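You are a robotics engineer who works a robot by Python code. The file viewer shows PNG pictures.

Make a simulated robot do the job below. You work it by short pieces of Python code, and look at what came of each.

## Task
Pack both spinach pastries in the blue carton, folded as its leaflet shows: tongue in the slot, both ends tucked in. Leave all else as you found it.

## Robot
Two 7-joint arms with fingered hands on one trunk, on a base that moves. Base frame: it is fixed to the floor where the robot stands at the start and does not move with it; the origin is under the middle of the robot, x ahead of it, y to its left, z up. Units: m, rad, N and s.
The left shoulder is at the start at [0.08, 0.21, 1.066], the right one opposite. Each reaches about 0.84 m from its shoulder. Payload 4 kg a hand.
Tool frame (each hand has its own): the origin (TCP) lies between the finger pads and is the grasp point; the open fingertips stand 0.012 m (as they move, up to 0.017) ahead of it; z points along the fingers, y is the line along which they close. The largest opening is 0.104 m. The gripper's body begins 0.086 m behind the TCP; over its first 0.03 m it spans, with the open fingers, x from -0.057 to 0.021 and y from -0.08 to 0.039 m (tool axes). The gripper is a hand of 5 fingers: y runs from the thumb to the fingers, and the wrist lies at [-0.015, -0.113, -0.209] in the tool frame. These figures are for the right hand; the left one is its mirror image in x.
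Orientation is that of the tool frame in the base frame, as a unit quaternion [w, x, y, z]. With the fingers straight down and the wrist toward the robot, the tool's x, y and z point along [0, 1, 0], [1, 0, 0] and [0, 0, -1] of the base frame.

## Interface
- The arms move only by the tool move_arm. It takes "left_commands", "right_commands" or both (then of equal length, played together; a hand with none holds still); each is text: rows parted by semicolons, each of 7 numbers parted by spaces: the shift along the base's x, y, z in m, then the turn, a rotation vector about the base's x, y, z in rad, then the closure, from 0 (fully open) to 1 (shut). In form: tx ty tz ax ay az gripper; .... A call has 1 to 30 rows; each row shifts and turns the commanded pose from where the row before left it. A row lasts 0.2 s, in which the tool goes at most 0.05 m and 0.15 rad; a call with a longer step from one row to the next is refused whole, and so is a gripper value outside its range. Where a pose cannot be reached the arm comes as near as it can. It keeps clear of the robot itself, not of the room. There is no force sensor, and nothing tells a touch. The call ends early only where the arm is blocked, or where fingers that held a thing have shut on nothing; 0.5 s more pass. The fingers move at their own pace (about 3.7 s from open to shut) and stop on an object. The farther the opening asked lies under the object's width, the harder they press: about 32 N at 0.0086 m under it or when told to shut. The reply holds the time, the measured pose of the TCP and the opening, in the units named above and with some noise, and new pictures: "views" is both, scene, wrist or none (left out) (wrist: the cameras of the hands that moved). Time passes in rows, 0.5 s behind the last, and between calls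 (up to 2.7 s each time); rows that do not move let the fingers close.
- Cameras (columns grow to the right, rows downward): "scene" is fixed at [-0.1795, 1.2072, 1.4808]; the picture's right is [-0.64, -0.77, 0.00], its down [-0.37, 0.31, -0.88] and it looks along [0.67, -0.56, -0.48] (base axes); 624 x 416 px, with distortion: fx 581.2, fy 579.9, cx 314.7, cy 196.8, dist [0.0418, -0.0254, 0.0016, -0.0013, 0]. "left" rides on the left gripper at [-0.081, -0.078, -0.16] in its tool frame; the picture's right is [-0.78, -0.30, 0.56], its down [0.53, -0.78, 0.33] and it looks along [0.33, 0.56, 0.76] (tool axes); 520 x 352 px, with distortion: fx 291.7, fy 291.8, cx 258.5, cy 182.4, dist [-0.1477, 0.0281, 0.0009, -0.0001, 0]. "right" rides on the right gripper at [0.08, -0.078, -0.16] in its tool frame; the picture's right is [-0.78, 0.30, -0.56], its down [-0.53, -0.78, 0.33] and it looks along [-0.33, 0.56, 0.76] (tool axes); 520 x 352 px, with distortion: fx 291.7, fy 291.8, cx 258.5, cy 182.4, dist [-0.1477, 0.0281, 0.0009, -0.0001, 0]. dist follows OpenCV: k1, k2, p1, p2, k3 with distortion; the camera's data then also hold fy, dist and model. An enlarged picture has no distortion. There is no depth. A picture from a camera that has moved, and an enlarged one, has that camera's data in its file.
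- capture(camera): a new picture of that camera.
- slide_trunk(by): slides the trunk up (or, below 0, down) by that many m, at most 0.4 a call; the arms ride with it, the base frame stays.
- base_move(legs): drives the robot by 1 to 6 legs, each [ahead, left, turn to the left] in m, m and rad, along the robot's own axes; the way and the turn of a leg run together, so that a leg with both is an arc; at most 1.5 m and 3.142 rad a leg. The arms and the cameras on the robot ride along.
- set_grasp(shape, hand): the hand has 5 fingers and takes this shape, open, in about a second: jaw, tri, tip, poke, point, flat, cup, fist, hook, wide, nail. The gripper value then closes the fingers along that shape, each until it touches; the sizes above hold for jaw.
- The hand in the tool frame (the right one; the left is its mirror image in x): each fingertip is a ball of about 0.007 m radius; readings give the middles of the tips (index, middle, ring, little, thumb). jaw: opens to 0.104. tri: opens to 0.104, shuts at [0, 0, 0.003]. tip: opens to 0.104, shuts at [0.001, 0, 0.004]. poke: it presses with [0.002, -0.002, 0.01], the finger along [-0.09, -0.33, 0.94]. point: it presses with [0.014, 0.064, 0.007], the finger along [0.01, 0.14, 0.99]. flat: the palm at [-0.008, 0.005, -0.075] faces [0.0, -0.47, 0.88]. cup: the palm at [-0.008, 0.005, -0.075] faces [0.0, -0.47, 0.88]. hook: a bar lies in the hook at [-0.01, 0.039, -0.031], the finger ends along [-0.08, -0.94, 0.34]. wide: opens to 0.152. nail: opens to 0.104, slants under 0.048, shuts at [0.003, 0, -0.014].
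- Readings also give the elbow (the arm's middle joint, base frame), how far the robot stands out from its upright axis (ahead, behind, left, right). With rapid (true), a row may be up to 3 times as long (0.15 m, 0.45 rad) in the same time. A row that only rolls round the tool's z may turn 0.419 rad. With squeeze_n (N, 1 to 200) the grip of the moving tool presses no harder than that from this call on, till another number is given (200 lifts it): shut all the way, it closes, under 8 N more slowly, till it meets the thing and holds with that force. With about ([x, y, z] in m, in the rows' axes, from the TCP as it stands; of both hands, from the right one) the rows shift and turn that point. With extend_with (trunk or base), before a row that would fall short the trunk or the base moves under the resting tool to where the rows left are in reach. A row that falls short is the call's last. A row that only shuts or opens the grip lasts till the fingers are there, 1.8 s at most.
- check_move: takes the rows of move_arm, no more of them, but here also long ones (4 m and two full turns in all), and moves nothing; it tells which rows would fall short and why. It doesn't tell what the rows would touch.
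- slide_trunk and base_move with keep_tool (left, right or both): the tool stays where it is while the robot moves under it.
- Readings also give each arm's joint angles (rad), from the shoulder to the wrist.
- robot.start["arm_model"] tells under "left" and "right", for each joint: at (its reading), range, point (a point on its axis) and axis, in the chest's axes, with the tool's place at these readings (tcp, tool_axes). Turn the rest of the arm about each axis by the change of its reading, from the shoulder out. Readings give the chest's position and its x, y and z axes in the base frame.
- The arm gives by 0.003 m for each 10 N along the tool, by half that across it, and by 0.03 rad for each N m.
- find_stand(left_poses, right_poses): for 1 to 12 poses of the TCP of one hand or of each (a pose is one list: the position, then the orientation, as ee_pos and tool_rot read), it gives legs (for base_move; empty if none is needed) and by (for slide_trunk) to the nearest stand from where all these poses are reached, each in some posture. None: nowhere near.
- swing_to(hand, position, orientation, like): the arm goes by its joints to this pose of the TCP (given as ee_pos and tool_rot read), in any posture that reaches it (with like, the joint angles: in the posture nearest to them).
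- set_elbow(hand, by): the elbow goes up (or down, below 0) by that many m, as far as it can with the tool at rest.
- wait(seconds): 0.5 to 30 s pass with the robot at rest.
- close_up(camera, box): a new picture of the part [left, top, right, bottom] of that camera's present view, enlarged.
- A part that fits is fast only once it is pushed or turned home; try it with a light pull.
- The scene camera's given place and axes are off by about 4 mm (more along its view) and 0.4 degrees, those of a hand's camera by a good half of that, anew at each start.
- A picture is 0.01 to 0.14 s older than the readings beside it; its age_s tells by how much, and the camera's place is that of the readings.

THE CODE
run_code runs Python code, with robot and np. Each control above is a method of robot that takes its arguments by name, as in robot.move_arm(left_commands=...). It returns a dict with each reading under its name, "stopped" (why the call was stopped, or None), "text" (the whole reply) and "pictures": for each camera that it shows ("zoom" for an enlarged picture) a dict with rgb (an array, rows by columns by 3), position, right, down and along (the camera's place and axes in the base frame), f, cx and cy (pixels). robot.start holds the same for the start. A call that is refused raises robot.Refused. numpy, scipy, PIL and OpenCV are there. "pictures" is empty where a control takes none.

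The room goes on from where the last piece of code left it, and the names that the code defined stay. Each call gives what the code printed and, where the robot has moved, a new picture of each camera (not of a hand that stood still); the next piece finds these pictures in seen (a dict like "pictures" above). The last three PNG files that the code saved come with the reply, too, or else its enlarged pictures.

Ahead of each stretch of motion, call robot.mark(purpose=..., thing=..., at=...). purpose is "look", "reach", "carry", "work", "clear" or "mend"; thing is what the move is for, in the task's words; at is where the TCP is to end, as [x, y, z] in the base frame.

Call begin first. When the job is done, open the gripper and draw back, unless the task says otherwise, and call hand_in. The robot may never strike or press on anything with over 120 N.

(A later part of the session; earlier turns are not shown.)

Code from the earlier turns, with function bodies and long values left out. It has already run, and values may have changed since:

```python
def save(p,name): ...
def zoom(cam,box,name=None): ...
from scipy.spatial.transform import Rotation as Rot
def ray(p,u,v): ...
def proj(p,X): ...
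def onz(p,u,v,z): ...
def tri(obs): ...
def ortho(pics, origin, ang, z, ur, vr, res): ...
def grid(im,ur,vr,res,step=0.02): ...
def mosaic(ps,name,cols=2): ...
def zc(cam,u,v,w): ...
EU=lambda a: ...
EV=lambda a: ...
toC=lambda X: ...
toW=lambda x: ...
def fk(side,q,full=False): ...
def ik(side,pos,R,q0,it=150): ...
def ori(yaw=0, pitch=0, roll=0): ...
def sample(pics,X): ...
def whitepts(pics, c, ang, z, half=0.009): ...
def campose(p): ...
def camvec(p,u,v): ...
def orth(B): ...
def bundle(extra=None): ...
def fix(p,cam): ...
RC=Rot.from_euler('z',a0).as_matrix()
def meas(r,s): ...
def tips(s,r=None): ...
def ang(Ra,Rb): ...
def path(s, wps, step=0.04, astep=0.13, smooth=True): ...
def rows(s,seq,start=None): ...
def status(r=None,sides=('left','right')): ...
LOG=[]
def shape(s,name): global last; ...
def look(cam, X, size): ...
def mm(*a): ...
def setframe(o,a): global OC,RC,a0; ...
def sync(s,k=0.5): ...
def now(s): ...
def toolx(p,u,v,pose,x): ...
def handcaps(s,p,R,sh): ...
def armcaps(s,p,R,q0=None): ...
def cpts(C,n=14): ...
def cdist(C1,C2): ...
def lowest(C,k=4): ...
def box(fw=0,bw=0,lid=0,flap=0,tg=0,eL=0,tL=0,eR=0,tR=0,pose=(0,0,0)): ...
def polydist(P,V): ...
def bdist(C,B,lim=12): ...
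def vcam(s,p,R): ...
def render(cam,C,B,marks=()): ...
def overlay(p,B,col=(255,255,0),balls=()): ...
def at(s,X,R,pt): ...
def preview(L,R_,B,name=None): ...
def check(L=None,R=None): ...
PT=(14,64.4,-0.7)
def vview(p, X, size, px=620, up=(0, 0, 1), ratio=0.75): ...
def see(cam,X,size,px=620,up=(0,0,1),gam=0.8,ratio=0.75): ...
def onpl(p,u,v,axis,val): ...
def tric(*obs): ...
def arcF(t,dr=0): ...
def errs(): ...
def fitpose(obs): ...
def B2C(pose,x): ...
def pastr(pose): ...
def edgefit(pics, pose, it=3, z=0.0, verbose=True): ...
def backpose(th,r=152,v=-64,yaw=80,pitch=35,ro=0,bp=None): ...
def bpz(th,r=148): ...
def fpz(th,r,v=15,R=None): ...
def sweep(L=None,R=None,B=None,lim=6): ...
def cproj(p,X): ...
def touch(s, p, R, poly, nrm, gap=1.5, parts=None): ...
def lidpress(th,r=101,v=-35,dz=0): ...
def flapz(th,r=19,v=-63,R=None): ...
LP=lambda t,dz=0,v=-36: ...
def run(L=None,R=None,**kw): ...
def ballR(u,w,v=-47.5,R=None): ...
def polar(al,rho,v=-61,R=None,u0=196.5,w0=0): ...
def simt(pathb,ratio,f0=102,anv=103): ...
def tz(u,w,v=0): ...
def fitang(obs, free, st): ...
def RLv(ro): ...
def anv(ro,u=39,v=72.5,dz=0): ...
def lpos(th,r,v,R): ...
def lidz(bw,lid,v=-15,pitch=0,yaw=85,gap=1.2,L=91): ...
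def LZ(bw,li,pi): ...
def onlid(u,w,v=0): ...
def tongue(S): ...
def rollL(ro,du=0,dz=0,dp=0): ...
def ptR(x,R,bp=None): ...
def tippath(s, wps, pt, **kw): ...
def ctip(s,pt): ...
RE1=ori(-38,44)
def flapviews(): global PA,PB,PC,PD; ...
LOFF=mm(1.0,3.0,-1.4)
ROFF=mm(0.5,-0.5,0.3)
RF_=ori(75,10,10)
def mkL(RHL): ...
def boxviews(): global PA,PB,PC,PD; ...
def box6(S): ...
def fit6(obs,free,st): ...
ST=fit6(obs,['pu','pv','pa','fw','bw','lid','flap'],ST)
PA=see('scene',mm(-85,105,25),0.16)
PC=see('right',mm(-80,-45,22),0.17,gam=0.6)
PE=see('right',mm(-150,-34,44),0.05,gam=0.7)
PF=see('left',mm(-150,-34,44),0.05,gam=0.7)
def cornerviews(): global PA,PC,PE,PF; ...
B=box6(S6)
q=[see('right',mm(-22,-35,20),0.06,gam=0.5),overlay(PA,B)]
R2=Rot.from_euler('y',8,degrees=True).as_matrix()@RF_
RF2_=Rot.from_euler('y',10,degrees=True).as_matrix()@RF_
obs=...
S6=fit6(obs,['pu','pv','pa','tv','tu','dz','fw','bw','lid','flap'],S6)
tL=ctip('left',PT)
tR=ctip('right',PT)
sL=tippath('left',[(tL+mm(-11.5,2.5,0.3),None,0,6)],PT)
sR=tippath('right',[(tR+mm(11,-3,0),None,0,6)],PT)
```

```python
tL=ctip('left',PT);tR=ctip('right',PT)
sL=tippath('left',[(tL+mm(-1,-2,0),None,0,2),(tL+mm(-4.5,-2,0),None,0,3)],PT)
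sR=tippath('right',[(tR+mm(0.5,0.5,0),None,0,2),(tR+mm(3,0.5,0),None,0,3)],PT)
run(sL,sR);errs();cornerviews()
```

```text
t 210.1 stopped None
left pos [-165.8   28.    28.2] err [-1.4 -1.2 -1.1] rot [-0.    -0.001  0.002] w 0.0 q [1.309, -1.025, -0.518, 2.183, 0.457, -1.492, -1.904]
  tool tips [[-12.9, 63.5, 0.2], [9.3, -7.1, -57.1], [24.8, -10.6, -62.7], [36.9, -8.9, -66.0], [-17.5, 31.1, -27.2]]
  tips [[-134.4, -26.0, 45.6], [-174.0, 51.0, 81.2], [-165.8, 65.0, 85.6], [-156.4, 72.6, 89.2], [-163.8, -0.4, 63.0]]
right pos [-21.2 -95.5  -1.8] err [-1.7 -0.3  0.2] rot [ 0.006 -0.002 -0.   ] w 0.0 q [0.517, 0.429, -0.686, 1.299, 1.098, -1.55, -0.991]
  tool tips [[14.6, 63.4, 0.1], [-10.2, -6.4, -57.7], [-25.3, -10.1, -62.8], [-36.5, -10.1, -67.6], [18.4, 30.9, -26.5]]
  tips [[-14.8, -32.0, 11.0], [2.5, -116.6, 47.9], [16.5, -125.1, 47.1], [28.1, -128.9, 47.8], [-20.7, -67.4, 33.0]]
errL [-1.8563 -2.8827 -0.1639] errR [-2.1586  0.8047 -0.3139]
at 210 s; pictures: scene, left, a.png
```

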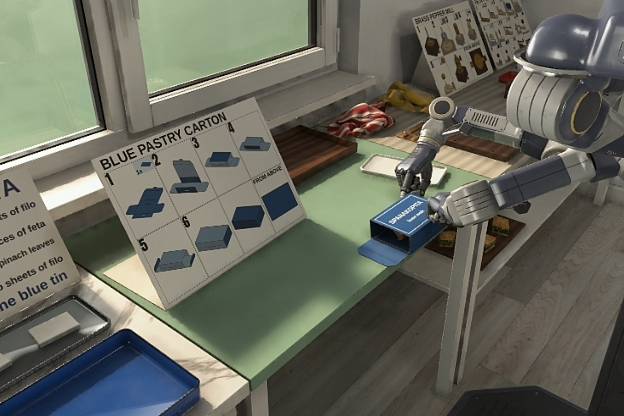

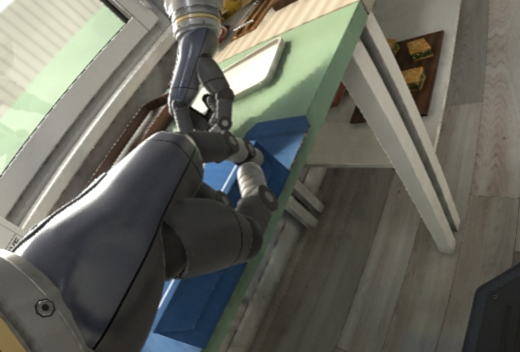

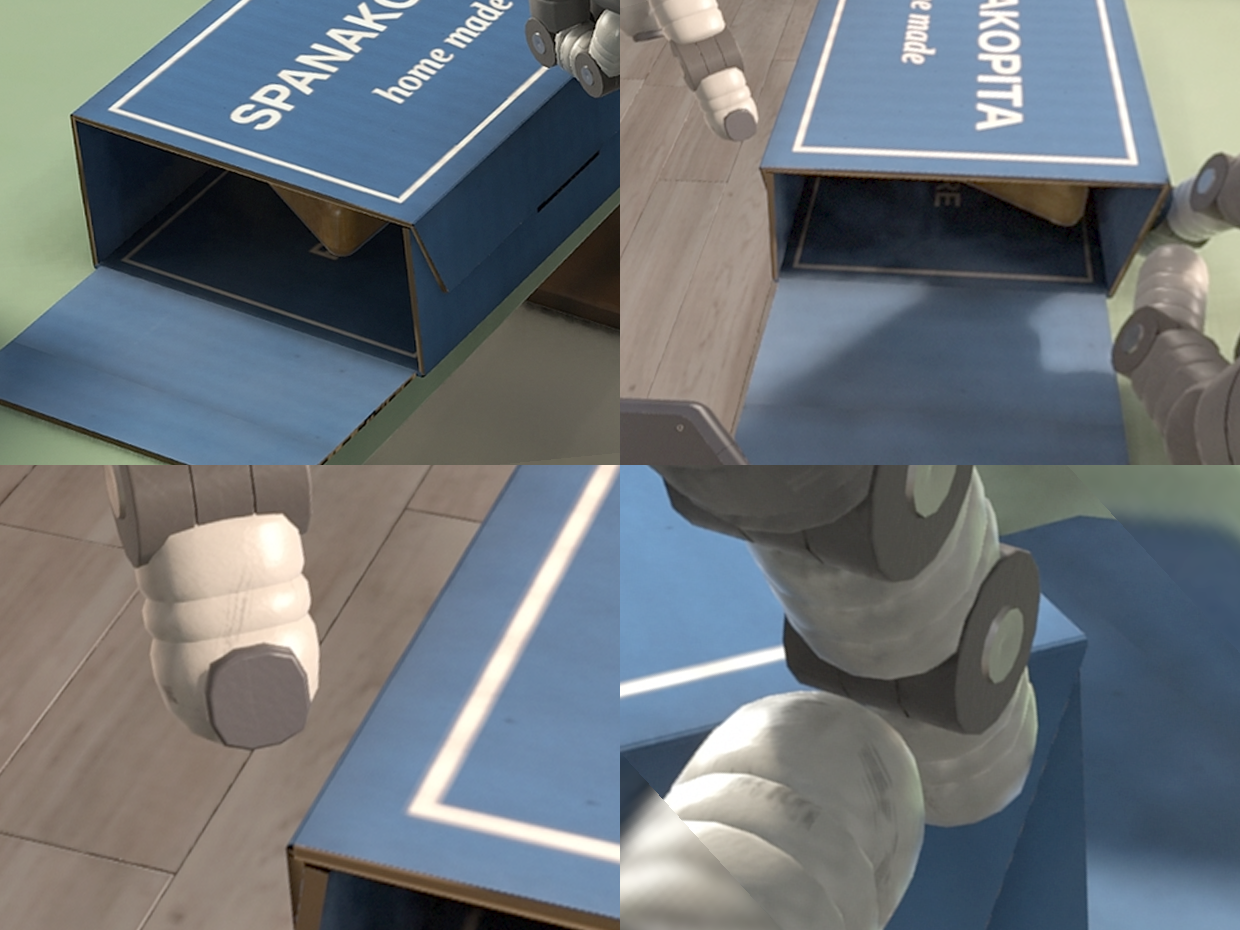

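```python
obs=[(PA,'bw',3,98,264),(PA,'bw',2,76,119),(PA,'lid',2,410,228),(PA,'flap',2,442,293),(PA,'fw',2,402,227),(PA,'fw',3,419,372),
(PC,'bw',1,1166-620,188),(PC,'bw',0,1109-620,293),(PE,'lid',1,298,859-465),(PC,'fw',0,780-620,279),(PE,'fw',1,329,871-465)]
S6=fit6(obs,['pu','pv','pa','tv','dz','fw','bw','lid','flap'],dict(S6,tu=0))
ST=fit6(obs,['pu','pv','pa','fw','bw','lid','flap'],ST);BP=ST['pose']
tL=ctip('left',PT);tR=ctip('right',PT)
XL=B2C(BP,(-63,22,6.5));XR=B2C(BP,(65,22,48))
print(XL*1000,XR*1000)
sL=tippath('left',[(mm(-146,5,38)+LOFF,ori(-44,26),0,3),(XL+mm(-4,-6,3)+LOFF,RE1,0,3),(XL+LOFF,RE1,0,1)],PT)
sR=tippath('right',[(tR+mm(6,5,10),None,0,2),(XR+mm(2,-8,0)+ROFF,RF_,0,4),(XR+ROFF,RF_,0,1)],PT)
sweep(sL,sR,box(**ST),lim=6);print(check(sL+[(sL[-1][0]+mm(12,0,0),RE1,0)],sR+[(sR[-1][0]+mm(-20,0,0),RF_,0)]))
```

```text
{'pu': -74.8, 'pv': 33.9, 'pa': -1.0, 'tv': 0.2, 'dz': -1.1, 'fw': 97.3, 'bw': 83.3, 'lid': 97.6, 'flap': 84.1} res mm [-0.5, 1.0, -0.4, -0.8, 0.4, 0.0, -0.0, 0.2, 0.0, -0.3, 0.2, 0.7, 0.2, -1.2, 0.6, 1.7, -0.1, -0.2, -0.9, 0.3, 0.1, -0.4]
{'pu': -75.1, 'pv': 33.7, 'pa': -1.0, 'fw': 98.0, 'bw': 82.9, 'lid': 98.5, 'flap': 83.8} res mm [-0.2, -0.2, -0.3, -1.9, 0.6, -0.0, -0.0, 0.1, 0.0, -1.2, 0.5, -0.1, 0.6, -2.3, 0.7, 0.9, -0.3, -0.0, -1.3, -0.2, 0.2, -1.0]
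[-137.6802   56.8026    6.5   ] [-9.6994 54.5844 48.    ]
2 {'bw': (0.8, 'r_th2'), 'lid': (0.8, 'r_th2')}
3 {'bw': (0.9, 'r_th1'), 'lid': (0.9, 'r_th1')}
5 {'bw': (5.6, 'r_idx2'), 'lid': (5.6, 'r_idx2')}
6 {'fw': (5.8, 'l_idx2')} {'bw': (3.6, 'r_idx2'), 'lid': (3.6, 'r_idx2')}
min LR (118.0, 'l_idx2', 'r_th2', 0) end q {'left': array([ 0.48, -0.62,  0.14,  1.58,  1.68, -1.28, -2.15]), 'right': array([ 0.61,  0.63, -1.24,  1.46,  1.25, -1.13, -0.73])}
every row is in reach
True
at 210 s; pictures: scene
```

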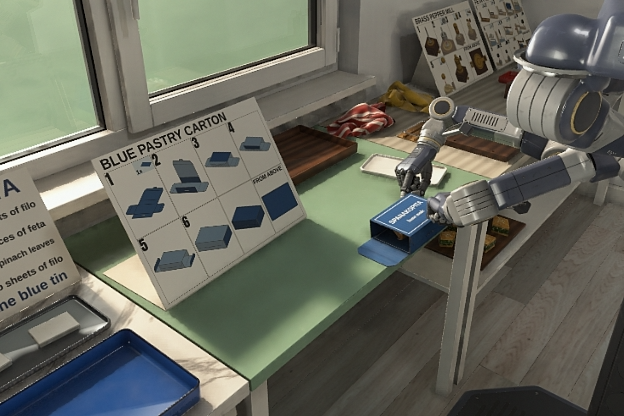

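```python
sR=tippath('right',[(tR+mm(8,6,22),None,0,2),(XR+mm(4,-10,2)+ROFF,RF_,0,4),(XR+ROFF,RF_,0,1)],PT)
sweep(sL,sR,box(**ST),lim=4);assert check(sL,sR)
robot.mark(purpose='mend',thing="blue carton",at=toW(sR[-1][0]).tolist())
run(sL,sR);errs()
def rearviews():
    global PA,PC,PE,PF
    X=tips('right')[0]+mm(-7,0,0)
    PA=see('scene',mm(-80,110,25),0.15);PC=see('left',tips('left')[0]+mm(10,-5,10),0.08,gam=0.6)
    PE=see('right',X,0.05,gam=0.7);PF=see('scene',X,0.06,gam=0.7)
    mosaic([PA,PC,PE,PF],'a.png',2)
    for x in (PE,PF): print(np.round(RC.T@x['along'],2))
rearviews()
```

```text
6 {'bw': (3.6, 'r_idx2'), 'lid': (3.6, 'r_idx2')}
min LR (118.9, 'l_idx2', 'r_th2', 0) end q {'left': array([ 0.48, -0.62,  0.14,  1.58,  1.68, -1.28, -2.15]), 'right': array([ 0.62,  0.63, -1.25,  1.46,  1.25, -1.13, -0.72])}
every row is in reach
t 212.0 stopped None
left pos [-164.2   93.7  -39.7] err [ 0.  -5.4  0.5] rot [ 0.     0.001 -0.001] w 0.0 q [1.339, -0.628, -0.077, 1.6, 1.19, -1.758, -2.227]
  tool tips [[-12.9, 63.5, 0.2], [9.3, -7.1, -57.1], [24.8, -10.6, -62.7], [36.9, -8.9, -66.0], [-17.5, 31.1, -27.2]]
  tips [[-136.0, 55.3, 4.3], [-193.7, 128.6, -3.5], [-189.1, 144.7, -1.9], [-182.5, 154.9, 1.7], [-172.2, 77.8, 1.5]]
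right pos [-15.9 -10.7  35.6] err [-1.7 -0.6  1.5] rot [ 0.002 -0.001  0.003] w 0.0 q [0.356, 0.407, -0.726, 1.484, 1.004, -1.368, -0.838]
  tool tips [[14.6, 63.4, 0.1], [-10.2, -6.4, -57.7], [-25.3, -10.1, -62.8], [-36.5, -10.1, -67.6], [18.4, 30.9, -26.5]]
  tips [[-12.0, 52.8, 49.0], [-1.1, -31.6, 88.7], [12.8, -40.0, 90.4], [24.1, -43.9, 93.1], [-21.6, 17.4, 69.9]]
errL [-0.9405 -6.8439 -0.5744] errR [-1.3878  0.7849 -1.1089]
[ 0.35  0.69 -0.64]
[ 0.45 -0.74 -0.5 ]
at 212 s; pictures: scene, right, left, a.png
```

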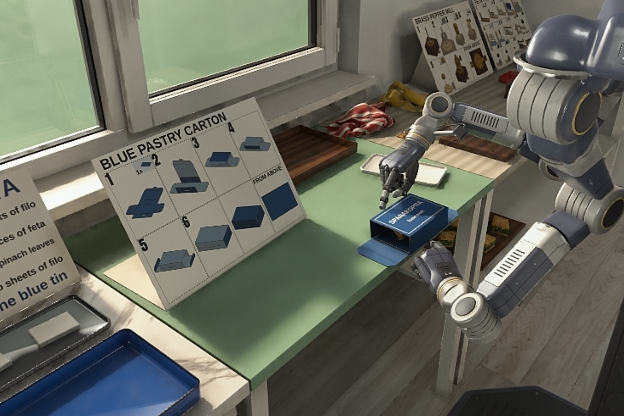

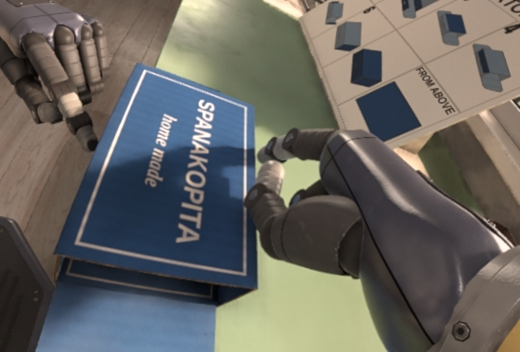

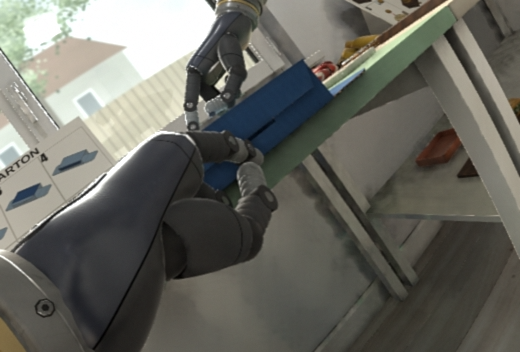

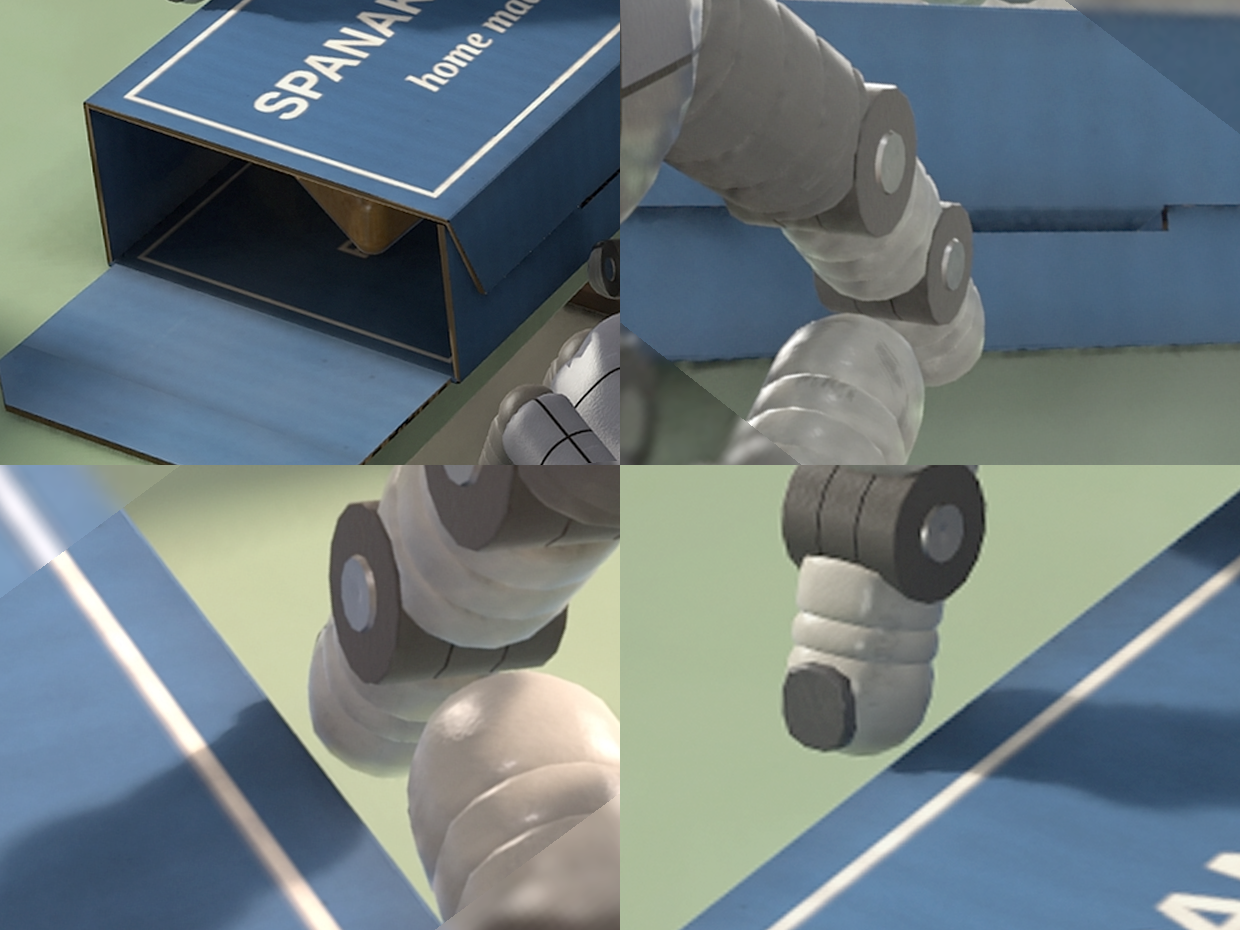

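```python
tL=ctip('left',PT);tR=ctip('right',PT)
sL=tippath('left',[(tL+mm(3,0,3),None,0,2),(tL+mm(10,-2,6.5),None,0,5)],PT)
sR=tippath('right',[(tR+mm(-2,0,0),None,0,2),(tR+mm(-10,1.5,-3.3),None,0,5)],PT)
run(sL,sR);errs();rearviews()
```

```text
t 213.8 stopped None
left pos [-157.2   93.8  -33.8] err [-3.  -3.2 -0.1] rot [ 0.001 -0.005 -0.005] w 0.0958 q [1.339, -0.628, -0.103, 1.621, 1.194, -1.747, -2.201]
  tool tips [[-14.5, 59.9, 0.8], [9.3, -7.1, -57.1], [24.8, -10.6, -62.7], [36.9, -8.9, -66.0], [-17.5, 31.1, -27.2]]
  tips [[-132.1, 55.4, 7.4], [-186.8, 128.8, 2.2], [-182.2, 145.0, 3.9], [-175.6, 155.1, 7.5], [-165.5, 77.9, 7.3]]
right pos [-23.8  -8.5  32.2] err [0.5 0.  1.4] rot [ 0.012 -0.004 -0.013] w 0.096 q [0.368, 0.367, -0.728, 1.517, 0.983, -1.361, -0.834]
  tool tips [[10.6, 65.4, -0.7], [-10.2, -6.4, -57.7], [-25.3, -10.1, -62.8], [-36.5, -10.1, -67.6], [18.4, 30.9, -26.5]]
  tips [[-14.4, 55.4, 46.8], [-9.4, -30.2, 85.1], [4.4, -38.9, 86.8], [15.6, -42.9, 89.5], [-29.1, 19.3, 66.7]]
errL [-3.2059 -2.6847 -0.9437] errR [0.8461 0.4073 2.9727]
[ 0.38  0.68 -0.63]
[ 0.45 -0.74 -0.5 ]
at 214 s; pictures: scene, right, left, a.png
```

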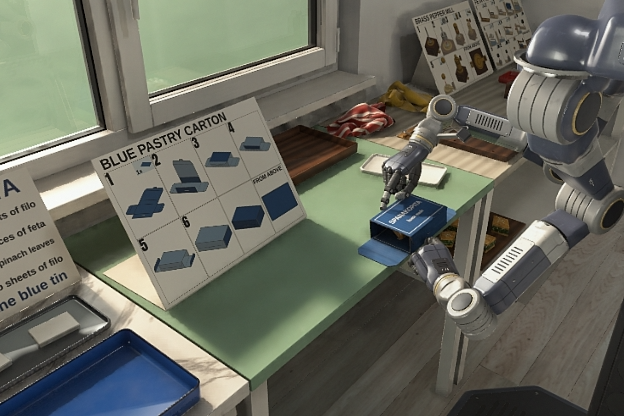

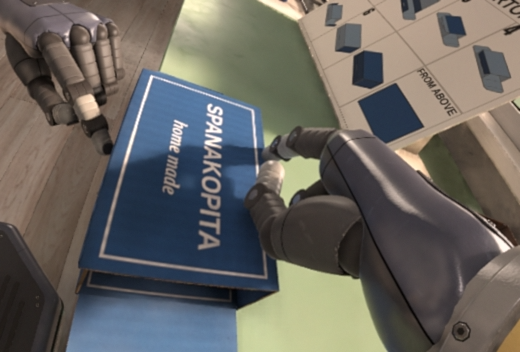

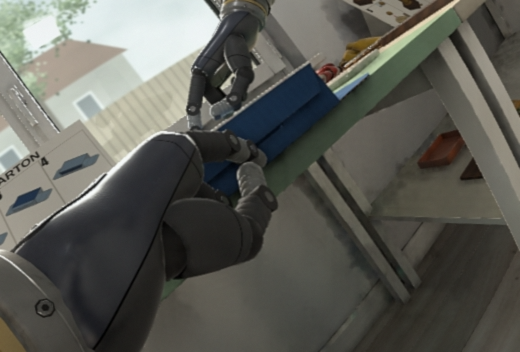

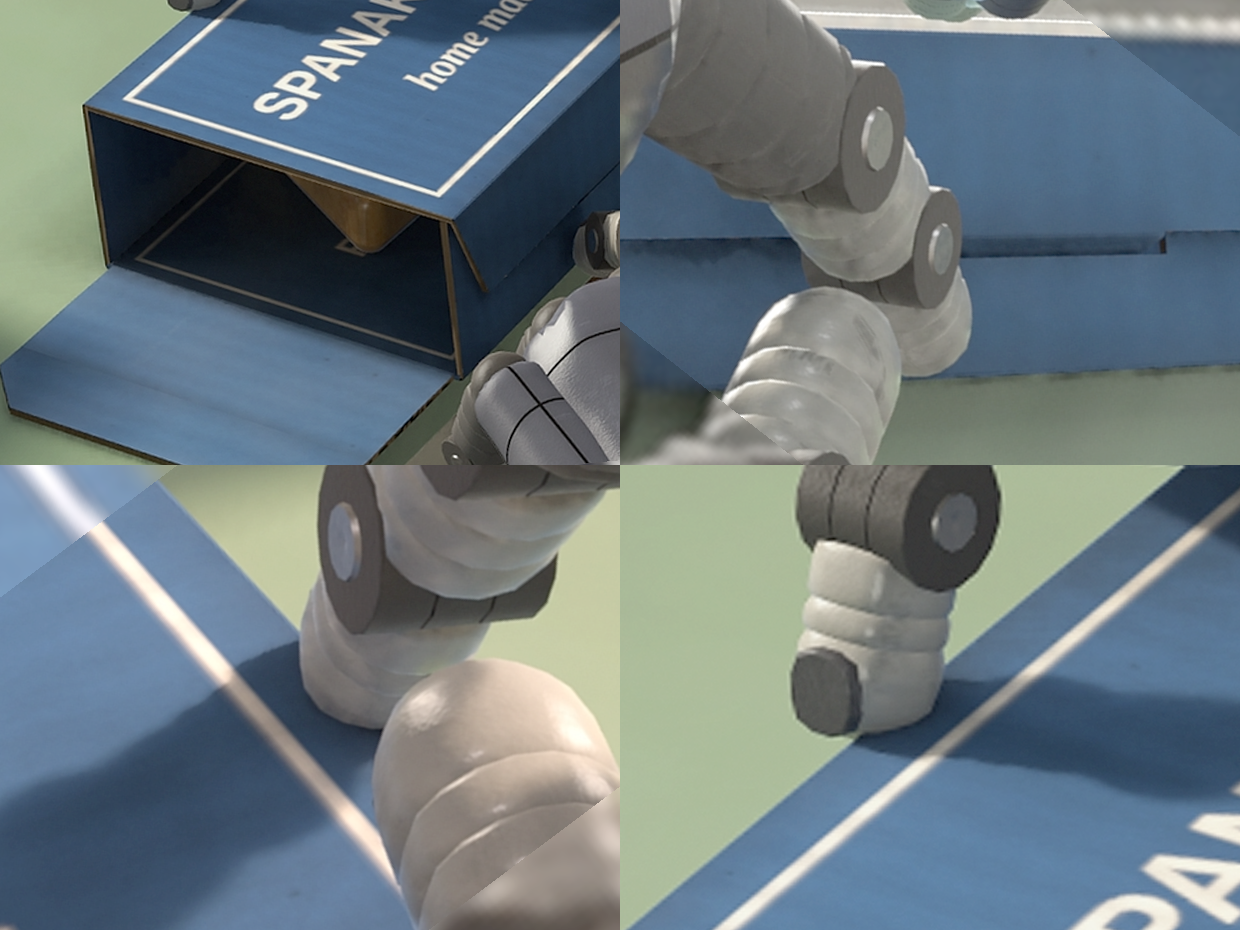

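```python
tL=ctip('left',PT);tR=ctip('right',PT)
sL=tippath('left',[(tL+mm(4,-1,1.5),None,0,4)],PT)
sR=tippath('right',[(tR+mm(-5,0.7,-1.5),None,0,4)],PT)
run(sL,sR);errs();rearviews()
```

```text
t 215.2 stopped None
left pos [-152.3   93.8  -32.5] err [-2.1 -2.2 -0.3] rot [ 0.004 -0.001 -0.004] w 0.0002 q [1.34, -0.634, -0.122, 1.634, 1.192, -1.731, -2.189]
  tool tips [[-11.5, 66.0, -1.5], [9.3, -7.1, -57.1], [24.8, -10.6, -62.7], [36.9, -8.9, -66.0], [-17.5, 31.1, -27.2]]
  tips [[-123.0, 55.9, 14.3], [-181.8, 128.7, 3.8], [-177.2, 144.8, 5.4], [-170.6, 155.0, 9.1], [-160.5, 77.8, 8.6]]
right pos [-30.4  -6.1  31.4] err [-1.2  1.8  2.1] rot [ 0.013 -0.001 -0.006] w 0.0001 q [0.372, 0.349, -0.733, 1.529, 0.977, -1.365, -0.84]
  tool tips [[17.8, 58.1, 0.6], [-10.2, -6.4, -57.7], [-25.3, -10.1, -62.8], [-36.5, -10.1, -67.6], [18.4, 30.9, -26.5]]
  tips [[-30.6, 53.2, 44.7], [-15.8, -27.7, 84.3], [-1.9, -36.3, 85.9], [9.3, -40.3, 88.5], [-35.8, 21.7, 66.0]]
errL [-3.404  -4.3842  0.4447] errR [-0.8847  0.9389  2.9663]
[ 0.34  0.68 -0.65]
[ 0.44 -0.74 -0.5 ]
at 215 s; pictures: scene, right, left, a.png
```

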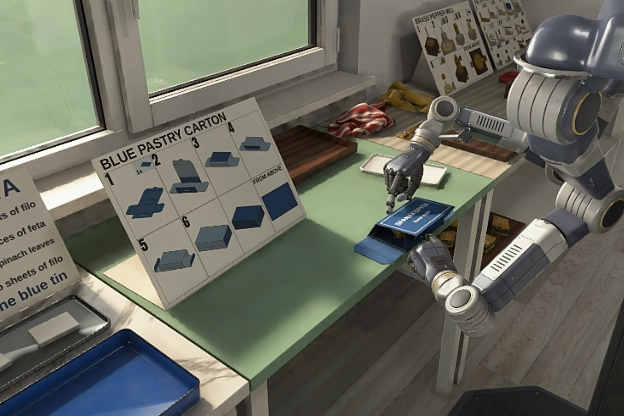

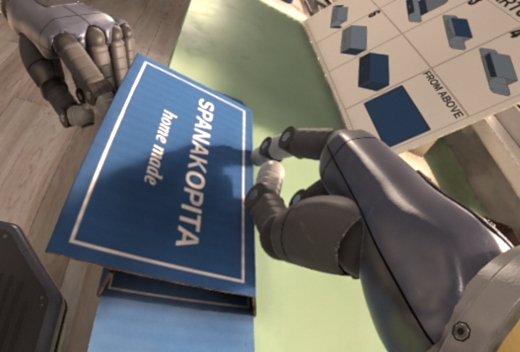

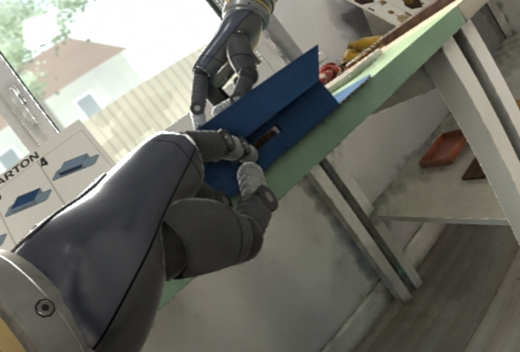

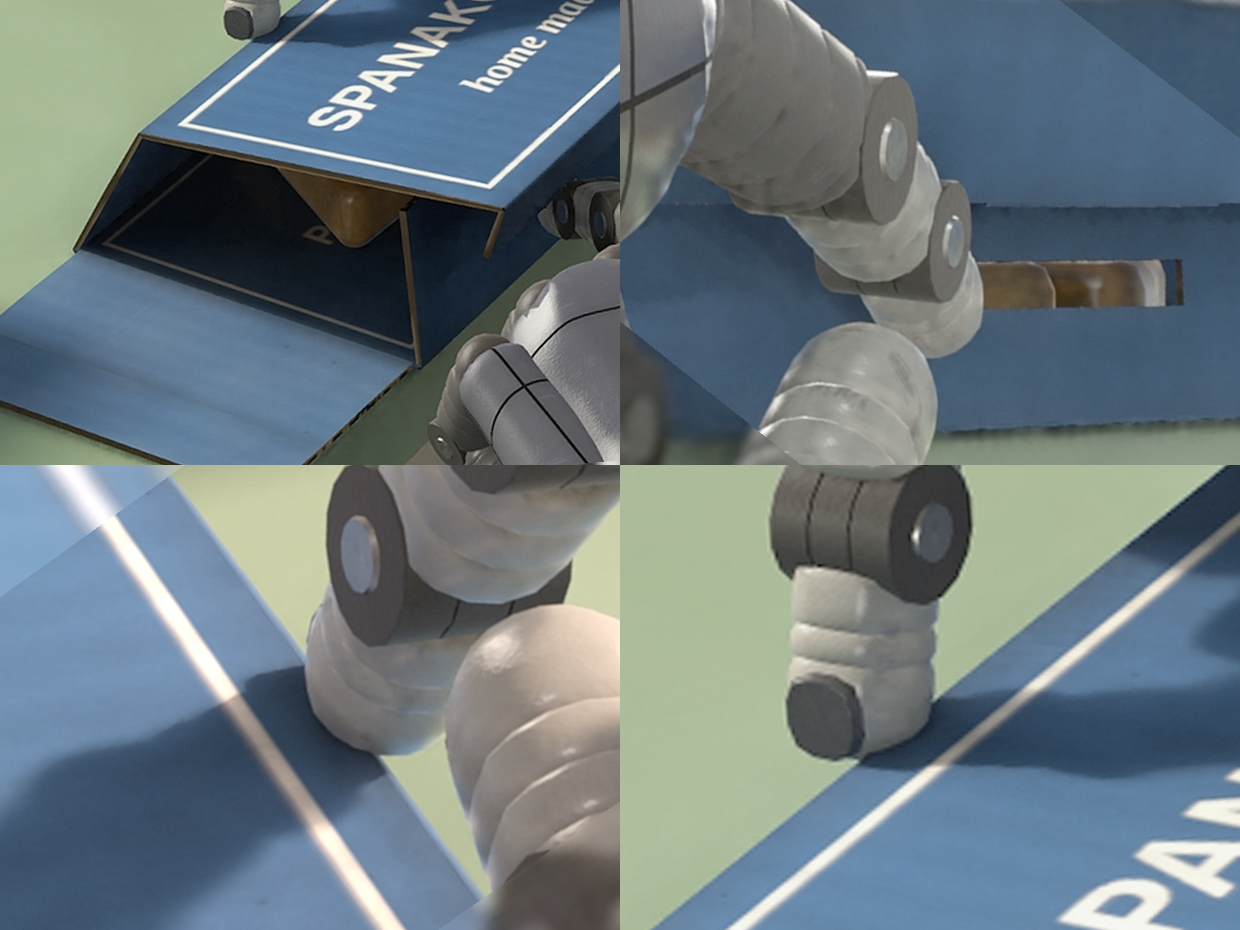

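```python
PB=see('right',mm(-80,-45,22),0.17,gam=0.6);PD=see('left',mm(-130,-10,30),0.14,gam=0.5);PG=see('scene',mm(-125,100,30),0.07,gam=0.45)
mosaic([PA,PB,PD,PG],'a.png',2)
print(LOG[-1].keys() if isinstance(LOG[-1],dict) else type(LOG[-1]),len(LOG))
```

```text
<class 'tuple'> 77
at 215 s; pictures: a.png
```

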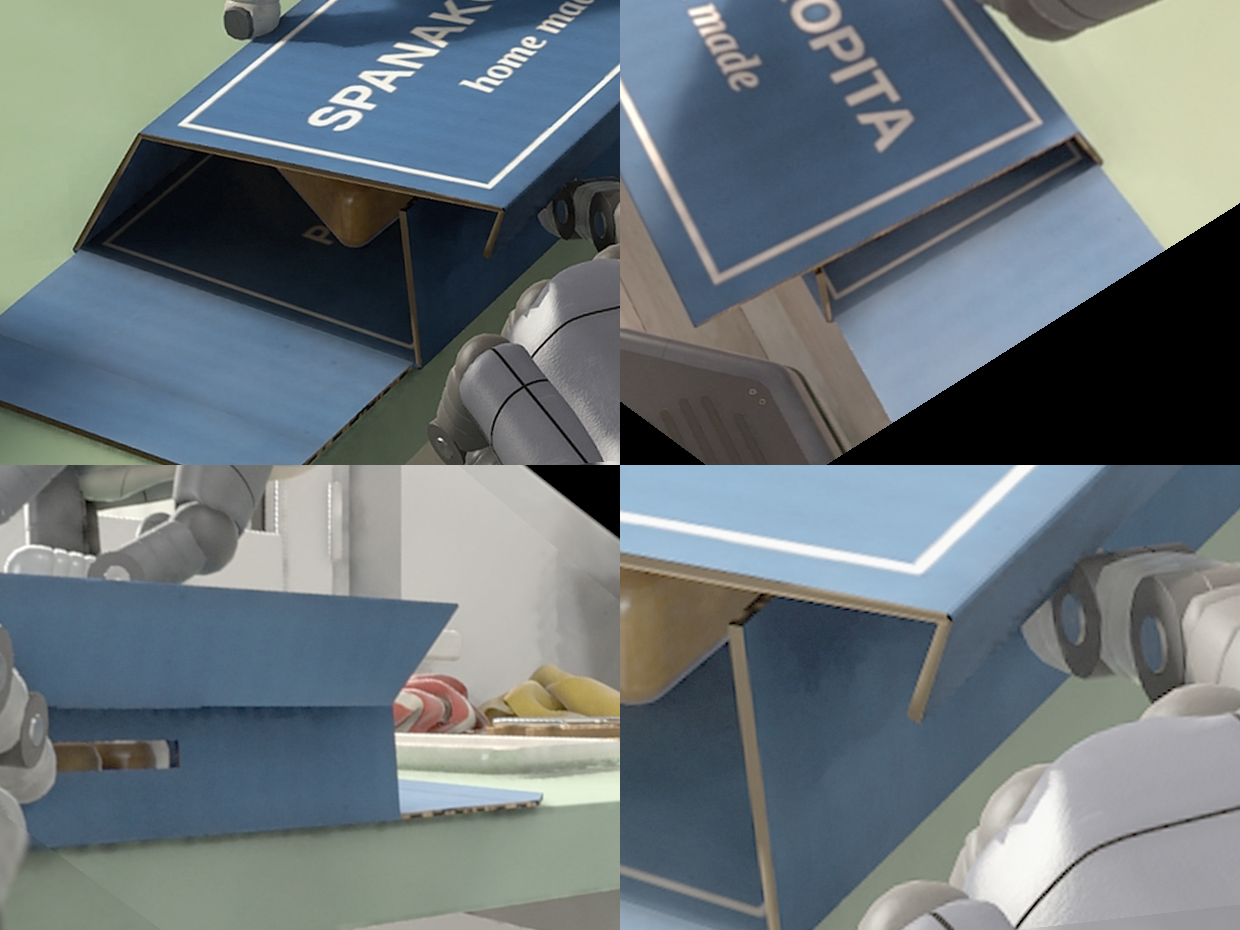

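```python
obs=[(PA,'bw',3,80,249),(PA,'bw',2,142,140),(PA,'lid',2,497,213),(PA,'flap',2,485,257),(PA,'fw',2,400,212),(PA,'fw',3,416,365),(PA,'tL',1,313,458),
(PB,'bw',1,1075-620,139),(PB,'bw',0,1098-620,165),(PB,'lid',1,701-620,322),(PB,'fw',1,821-620,273),(PB,'fw',0,833-620,319),(PD,'lid',1,452,612-465),(PD,'flap',1,392,706-465),(PD,'fw',0,397,815-465),(PD,'tR',1,541,801-465)]
ST=fit6(obs,['pu','pv','pa','fw','bw','lid','flap','dz'],dict(ST,bw=118,lid=58,flap=120));BP=ST['pose'];ST.pop('dz');tongue(ST)
B=box(**ST)
print(bdist(handcaps('left',*now('left'),'point'),B),np.round(B['flap']*1000,1))
mosaic([overlay(x,B,balls=[tips('right')[0],tips('left')[0]]) for x in (PA,PB,PD,PG)],'a.png',2)
```

```text
{'pu': -64.9, 'pv': 32.4, 'pa': -1.3, 'fw': 97.1, 'bw': 116.6, 'lid': 57.3, 'flap': 121.1, 'dz': -0.6} res mm [-0.3, -0.2, 0.5, -2.2, 1.7, -0.6, 0.6, 0.2, 0.4, -1.3, 0.8, -0.0, -3.2, 2.8, 0.0, -1.4, 0.3, 0.3, -0.1, 1.7, 0.2, 0.2, -1.1, 1.0, 0.1, -0.5, -1.5, 0.4, -0.6, 0.5, -1.3, 1.3]
flap crease [-71.8 -79.7  51.5] tip along wall 32.4 inside by -5.3
{'base': (10.9, 'l_idx2'), 'fw': (6.5, 'l_idx2'), 'lid': (11.9, 'l_idx0'), 'flap': (3.4, 'l_idx2'), 'tg': (5.7, 'l_idx2')} [[-138.5  -45.6   51.5]
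 [-127.3  -33.9   28.1]
 [-124.2  101.5   28.1]
 [-134.8  113.8   51.5]]
at 215 s; pictures: a.png
```

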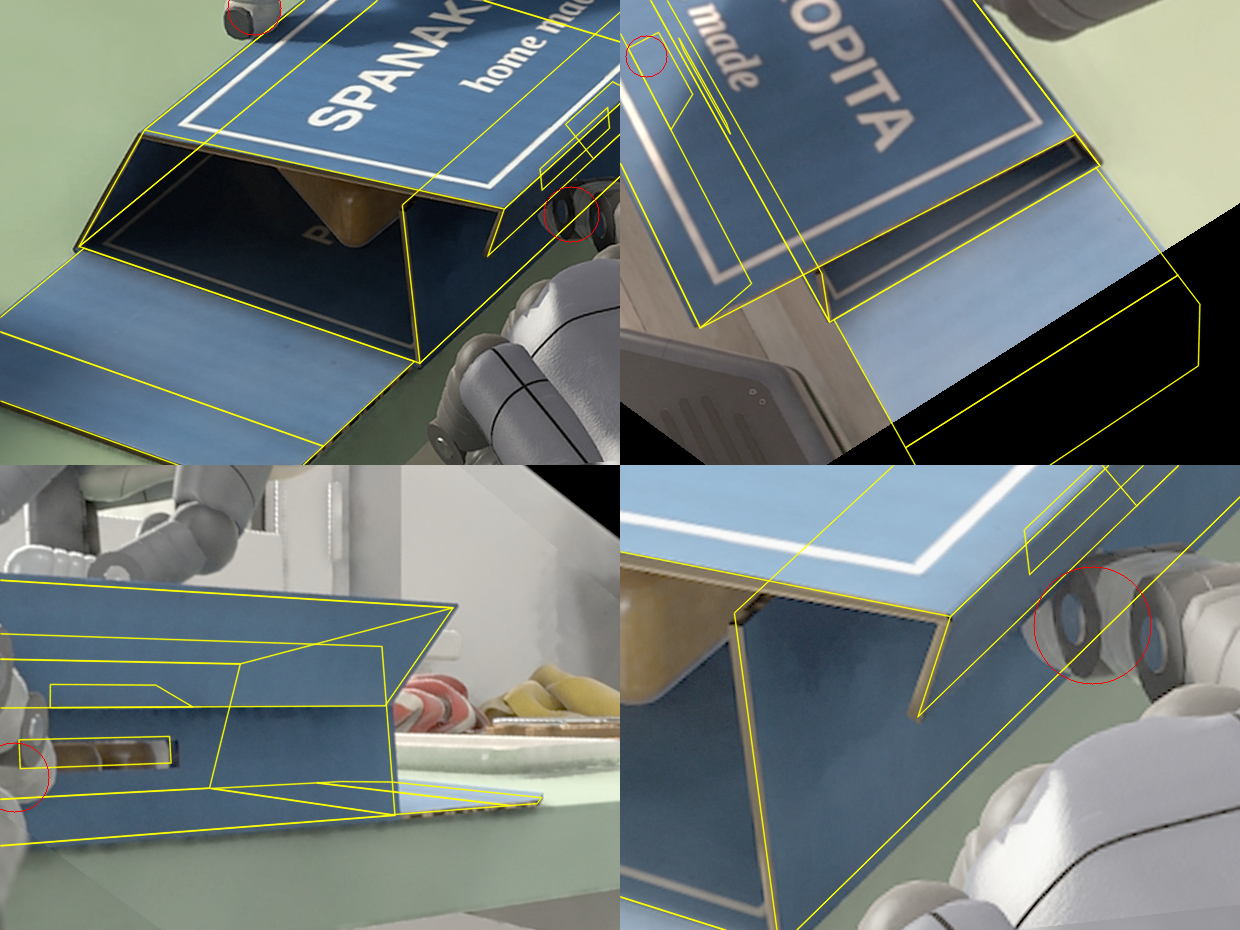

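```python
tL=ctip('left',PT);tR=ctip('right',PT)
sL=tippath('left',[(tL+mm(-5,0,-3),None,0,2),(tL+mm(-30,0,-2),None,0,3)],PT)
sR=tippath('right',[(tR+mm(6,0,7),None,0,2)],PT)
robot.mark(purpose='mend',thing="tongue of the blue carton",at=toW(sL[-1][0]).tolist())
run(sL,sR);errs()
def sideviews():
    global PA,PB,PD,PG
    PA=see('scene',mm(-80,110,25),0.15);PB=see('right',mm(-80,-45,22),0.17,gam=0.6);PD=see('left',mm(-130,0,30),0.14,gam=0.5);PG=see('scene',mm(-125,100,30),0.07,gam=0.45)
    mosaic([PA,PB,PD,PG],'a.png',2)
sideviews()
```

```text
t 216.8 stopped None
left pos [-182.2   93.1  -33.4] err [-2.  -3.   0.8] rot [0.003 0.    0.002] w 0.0959 q [1.285, -0.661, -0.007, 1.639, 1.22, -1.782, -2.234]
  tool tips [[-13.8, 61.7, -0.6], [9.3, -7.1, -57.1], [24.8, -10.6, -62.7], [36.9, -8.9, -66.0], [-17.5, 31.1, -27.2]]
  tips [[-155.9, 55.1, 9.8], [-211.8, 127.8, 2.9], [-207.3, 144.0, 4.5], [-200.7, 154.2, 8.1], [-190.2, 77.0, 7.8]]
right pos [-24.1  -6.8  37.4] err [-0.9  1.1  1.1] rot [ 0.004 -0.002  0.   ] w 0.0963 q [0.36, 0.38, -0.73, 1.52, 0.984, -1.377, -0.822]
  tool tips [[13.2, 63.1, 0.6], [-10.2, -6.4, -57.7], [-25.3, -10.1, -62.8], [-36.5, -10.1, -67.6], [18.4, 30.9, -26.5]]
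  tips [[-18.9, 56.1, 50.2], [-9.4, -27.9, 90.5], [4.5, -36.3, 92.2], [15.8, -40.2, 94.9], [-29.8, 21.3, 71.7]]
errL [-1.8128 -4.7515  1.2336] errR [-1.2382  1.0686  0.5309]
at 217 s; pictures: scene, right, left, a.png
```

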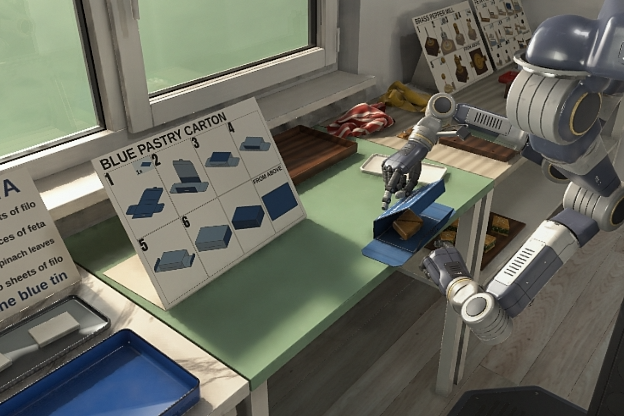

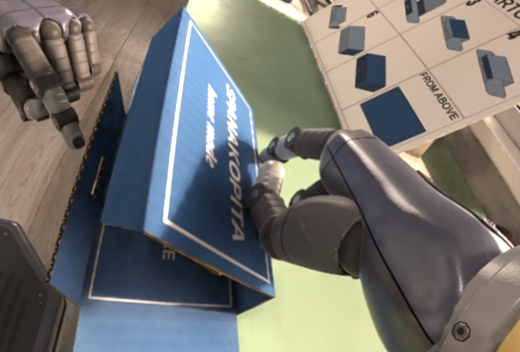

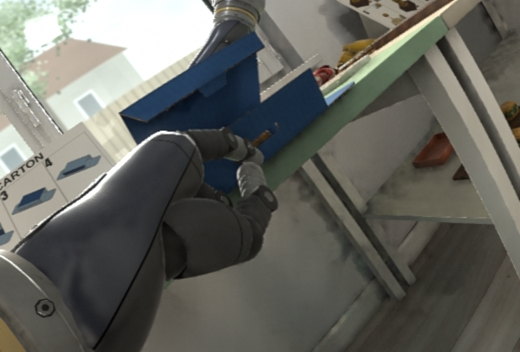

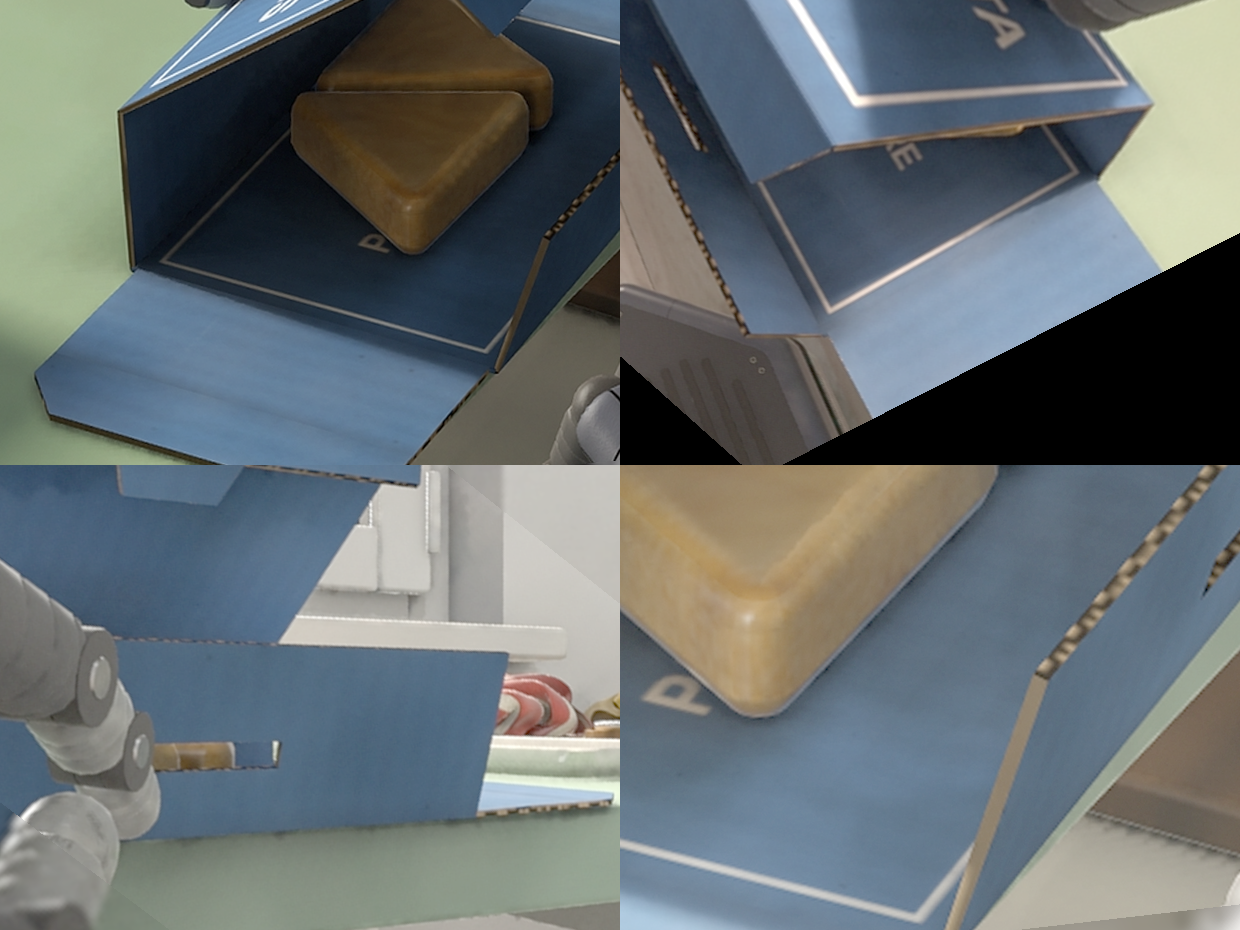

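```python
PH=see('scene',mm(-100,100,70),0.17);PI=see('left',mm(-125,20,85),0.12,gam=0.5)
mosaic([PH,PI],'a.png',2)
obs=[(PA,'bw',3,134,269),(PA,'bw',2,124,113),(PA,'fw',2,543,237),(PA,'fw',3,494,370),(PA,'tL',3,48,415),(PA,'tL',4,35,372),
(PB,'bw',1,1147-620,108),(PB,'bw',0,1094-620,178),(PB,'lid',1,835-620,152),(PB,'flap',1,756-620,182),(PB,'fw',1,750-620,334),(PB,'fw',0,830-620,336),(PD,'fw',0,476,813-465),(PD,'fw',1,503,653-465),(PD,'tR',1,611,801-465)]
ST=fit6(obs,['pu','pv','pa','fw','bw','lid','flap','dz'],dict(ST,bw=88,lid=55,flap=80,fw=73,tg=68));BP=ST['pose'];ST.pop('dz');tongue(ST)
B=box(**ST);mosaic([overlay(PH,B),overlay(PI,B)],'b.png',2)
```

```text
{'pu': -74.8, 'pv': 29.2, 'pa': 3.5, 'fw': 74.2, 'bw': 88.3, 'lid': 53.8, 'flap': 99.2, 'dz': -0.4} res mm [-0.1, -0.3, 0.3, -0.8, 0.2, -0.8, 0.2, -0.3, 0.5, 0.6, 0.0, 0.8, 0.8, 0.1, 1.8, 0.5, -0.7, -0.6, 0.0, 0.2, -0.1, 0.5, -1.7, 0.2, -1.3, 0.8, -0.3, -0.4, -0.9, 1.6]
flap crease [-29.2 -79.7 107.8] tip along wall 69.6 inside by 35.2
at 217 s; pictures: a.png, b.png
```

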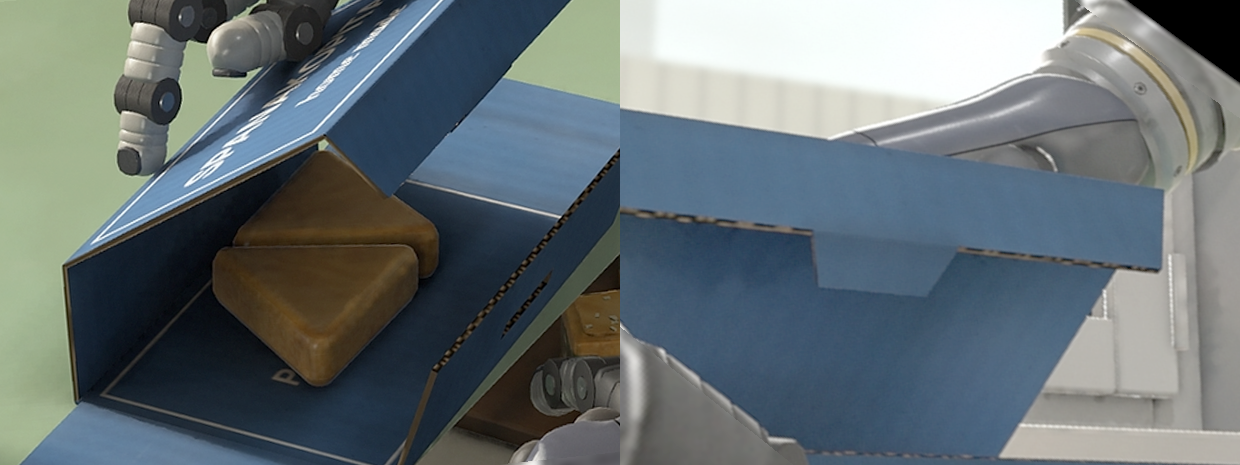

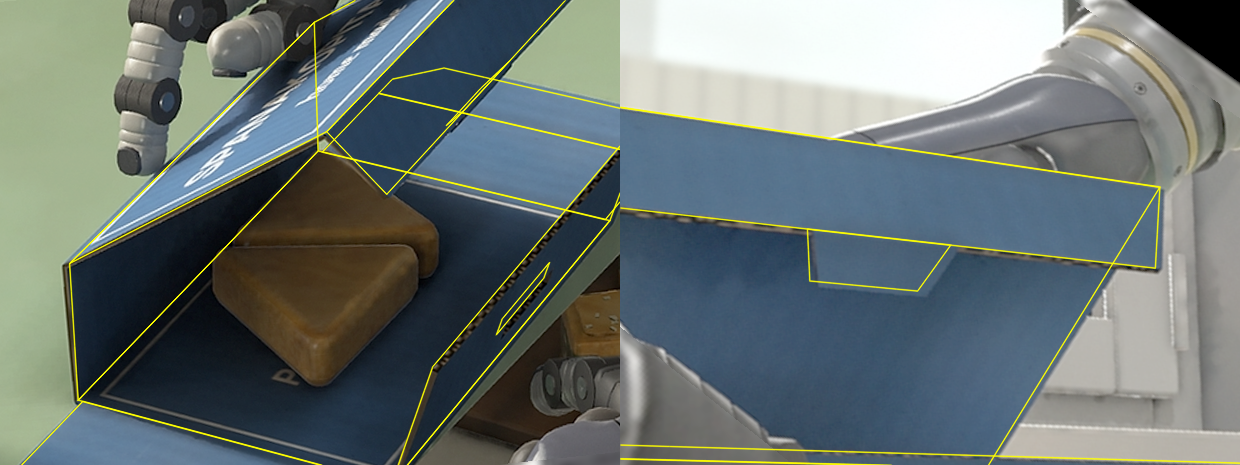

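```python
ST['tg']=66
tL=ctip('left',PT);tR=ctip('right',PT)
LOFF=mm(1.0,3.2,0.3)
XL=B2C(BP,(-72,75.5,30))+LOFF;XR=B2C(BP,(63,70,47))+ROFF
sL=tippath('left',[(XL+mm(-6,-12,-6),None,0,2),(XL,None,0,2),(XL+mm(19,3,3),None,0,6)],PT)
sR=tippath('right',[(tR+mm(4,14,0),None,0,2),(XR,None,0,2),(XR+mm(-14,0,-0.5),None,0,6)],PT)
sweep(sL[:4],sR[:4],box(**ST),lim=4);assert check(sL,sR)
robot.mark(purpose='mend',thing="lid of the blue carton",at=toW(sR[-1][0]).tolist())
run(sL,sR);errs()
def sideviews():
    global PA,PB,PD,PG
    PA=see('scene',mm(-85,108,38),0.17);PB=see('right',mm(-90,-30,35),0.2,gam=0.6);PD=see('left',mm(-130,20,35),0.14,gam=0.5);PG=see('left',mm(-128,95,42),0.07,gam=0.5)
    mosaic([PA,PB,PD,PG],'a.png',2)
sideviews()
```

```text
0 {'lid': (2.8, 'r_th1')}
1 {'lid': (3.9, 'r_th1')}
2 {'lid': (3.1, 'r_th1')}
3 {'lid': (1.6, 'r_th1')}
min LR (118.6, 'l_idx2', 'r_th2', 3) end q {'left': array([ 0.38, -0.63,  0.34,  1.66,  1.72, -1.38, -2.05]), 'right': array([ 0.4 ,  0.55, -1.07,  1.44,  1.11, -1.14, -0.66])}
every row is in reach
t 219.3 stopped None
left pos [-160.5  144.1  -12.9] err [-1.7 -1.5 -0.9] rot [ 0.003 -0.     0.   ] w 0.0003 q [1.127, -0.524, 0.038, 1.672, 1.335, -1.745, -2.039]
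  tool tips [[-13.8, 63.2, -0.8], [9.3, -7.1, -57.1], [24.8, -10.6, -62.7], [36.9, -8.9, -66.0], [-17.5, 31.1, -27.2]]
  tips [[-133.6, 105.4, 31.5], [-190.1, 178.9, 23.4], [-185.6, 195.0, 25.0], [-179.0, 205.2, 28.6], [-168.5, 128.0, 28.3]]
right pos [-35.5  41.3  34. ] err [-0.7  3.   1.4] rot [ 0.003 -0.003 -0.004] w 0.0 q [0.241, 0.387, -0.759, 1.508, 0.939, -1.271, -0.719]
  tool tips [[13.2, 63.1, 0.6], [-10.2, -6.4, -57.7], [-25.3, -10.1, -62.8], [-36.5, -10.1, -67.6], [18.4, 30.9, -26.5]]
  tips [[-30.1, 104.3, 46.7], [-21.0, 20.3, 87.1], [-7.1, 11.8, 88.8], [4.1, 7.9, 91.6], [-41.1, 69.5, 68.3]]
errL [-2.7068 -2.6903  0.3628] errR [-0.3356  2.5578  0.7826]
at 219 s; pictures: scene, right, left, a.png
```

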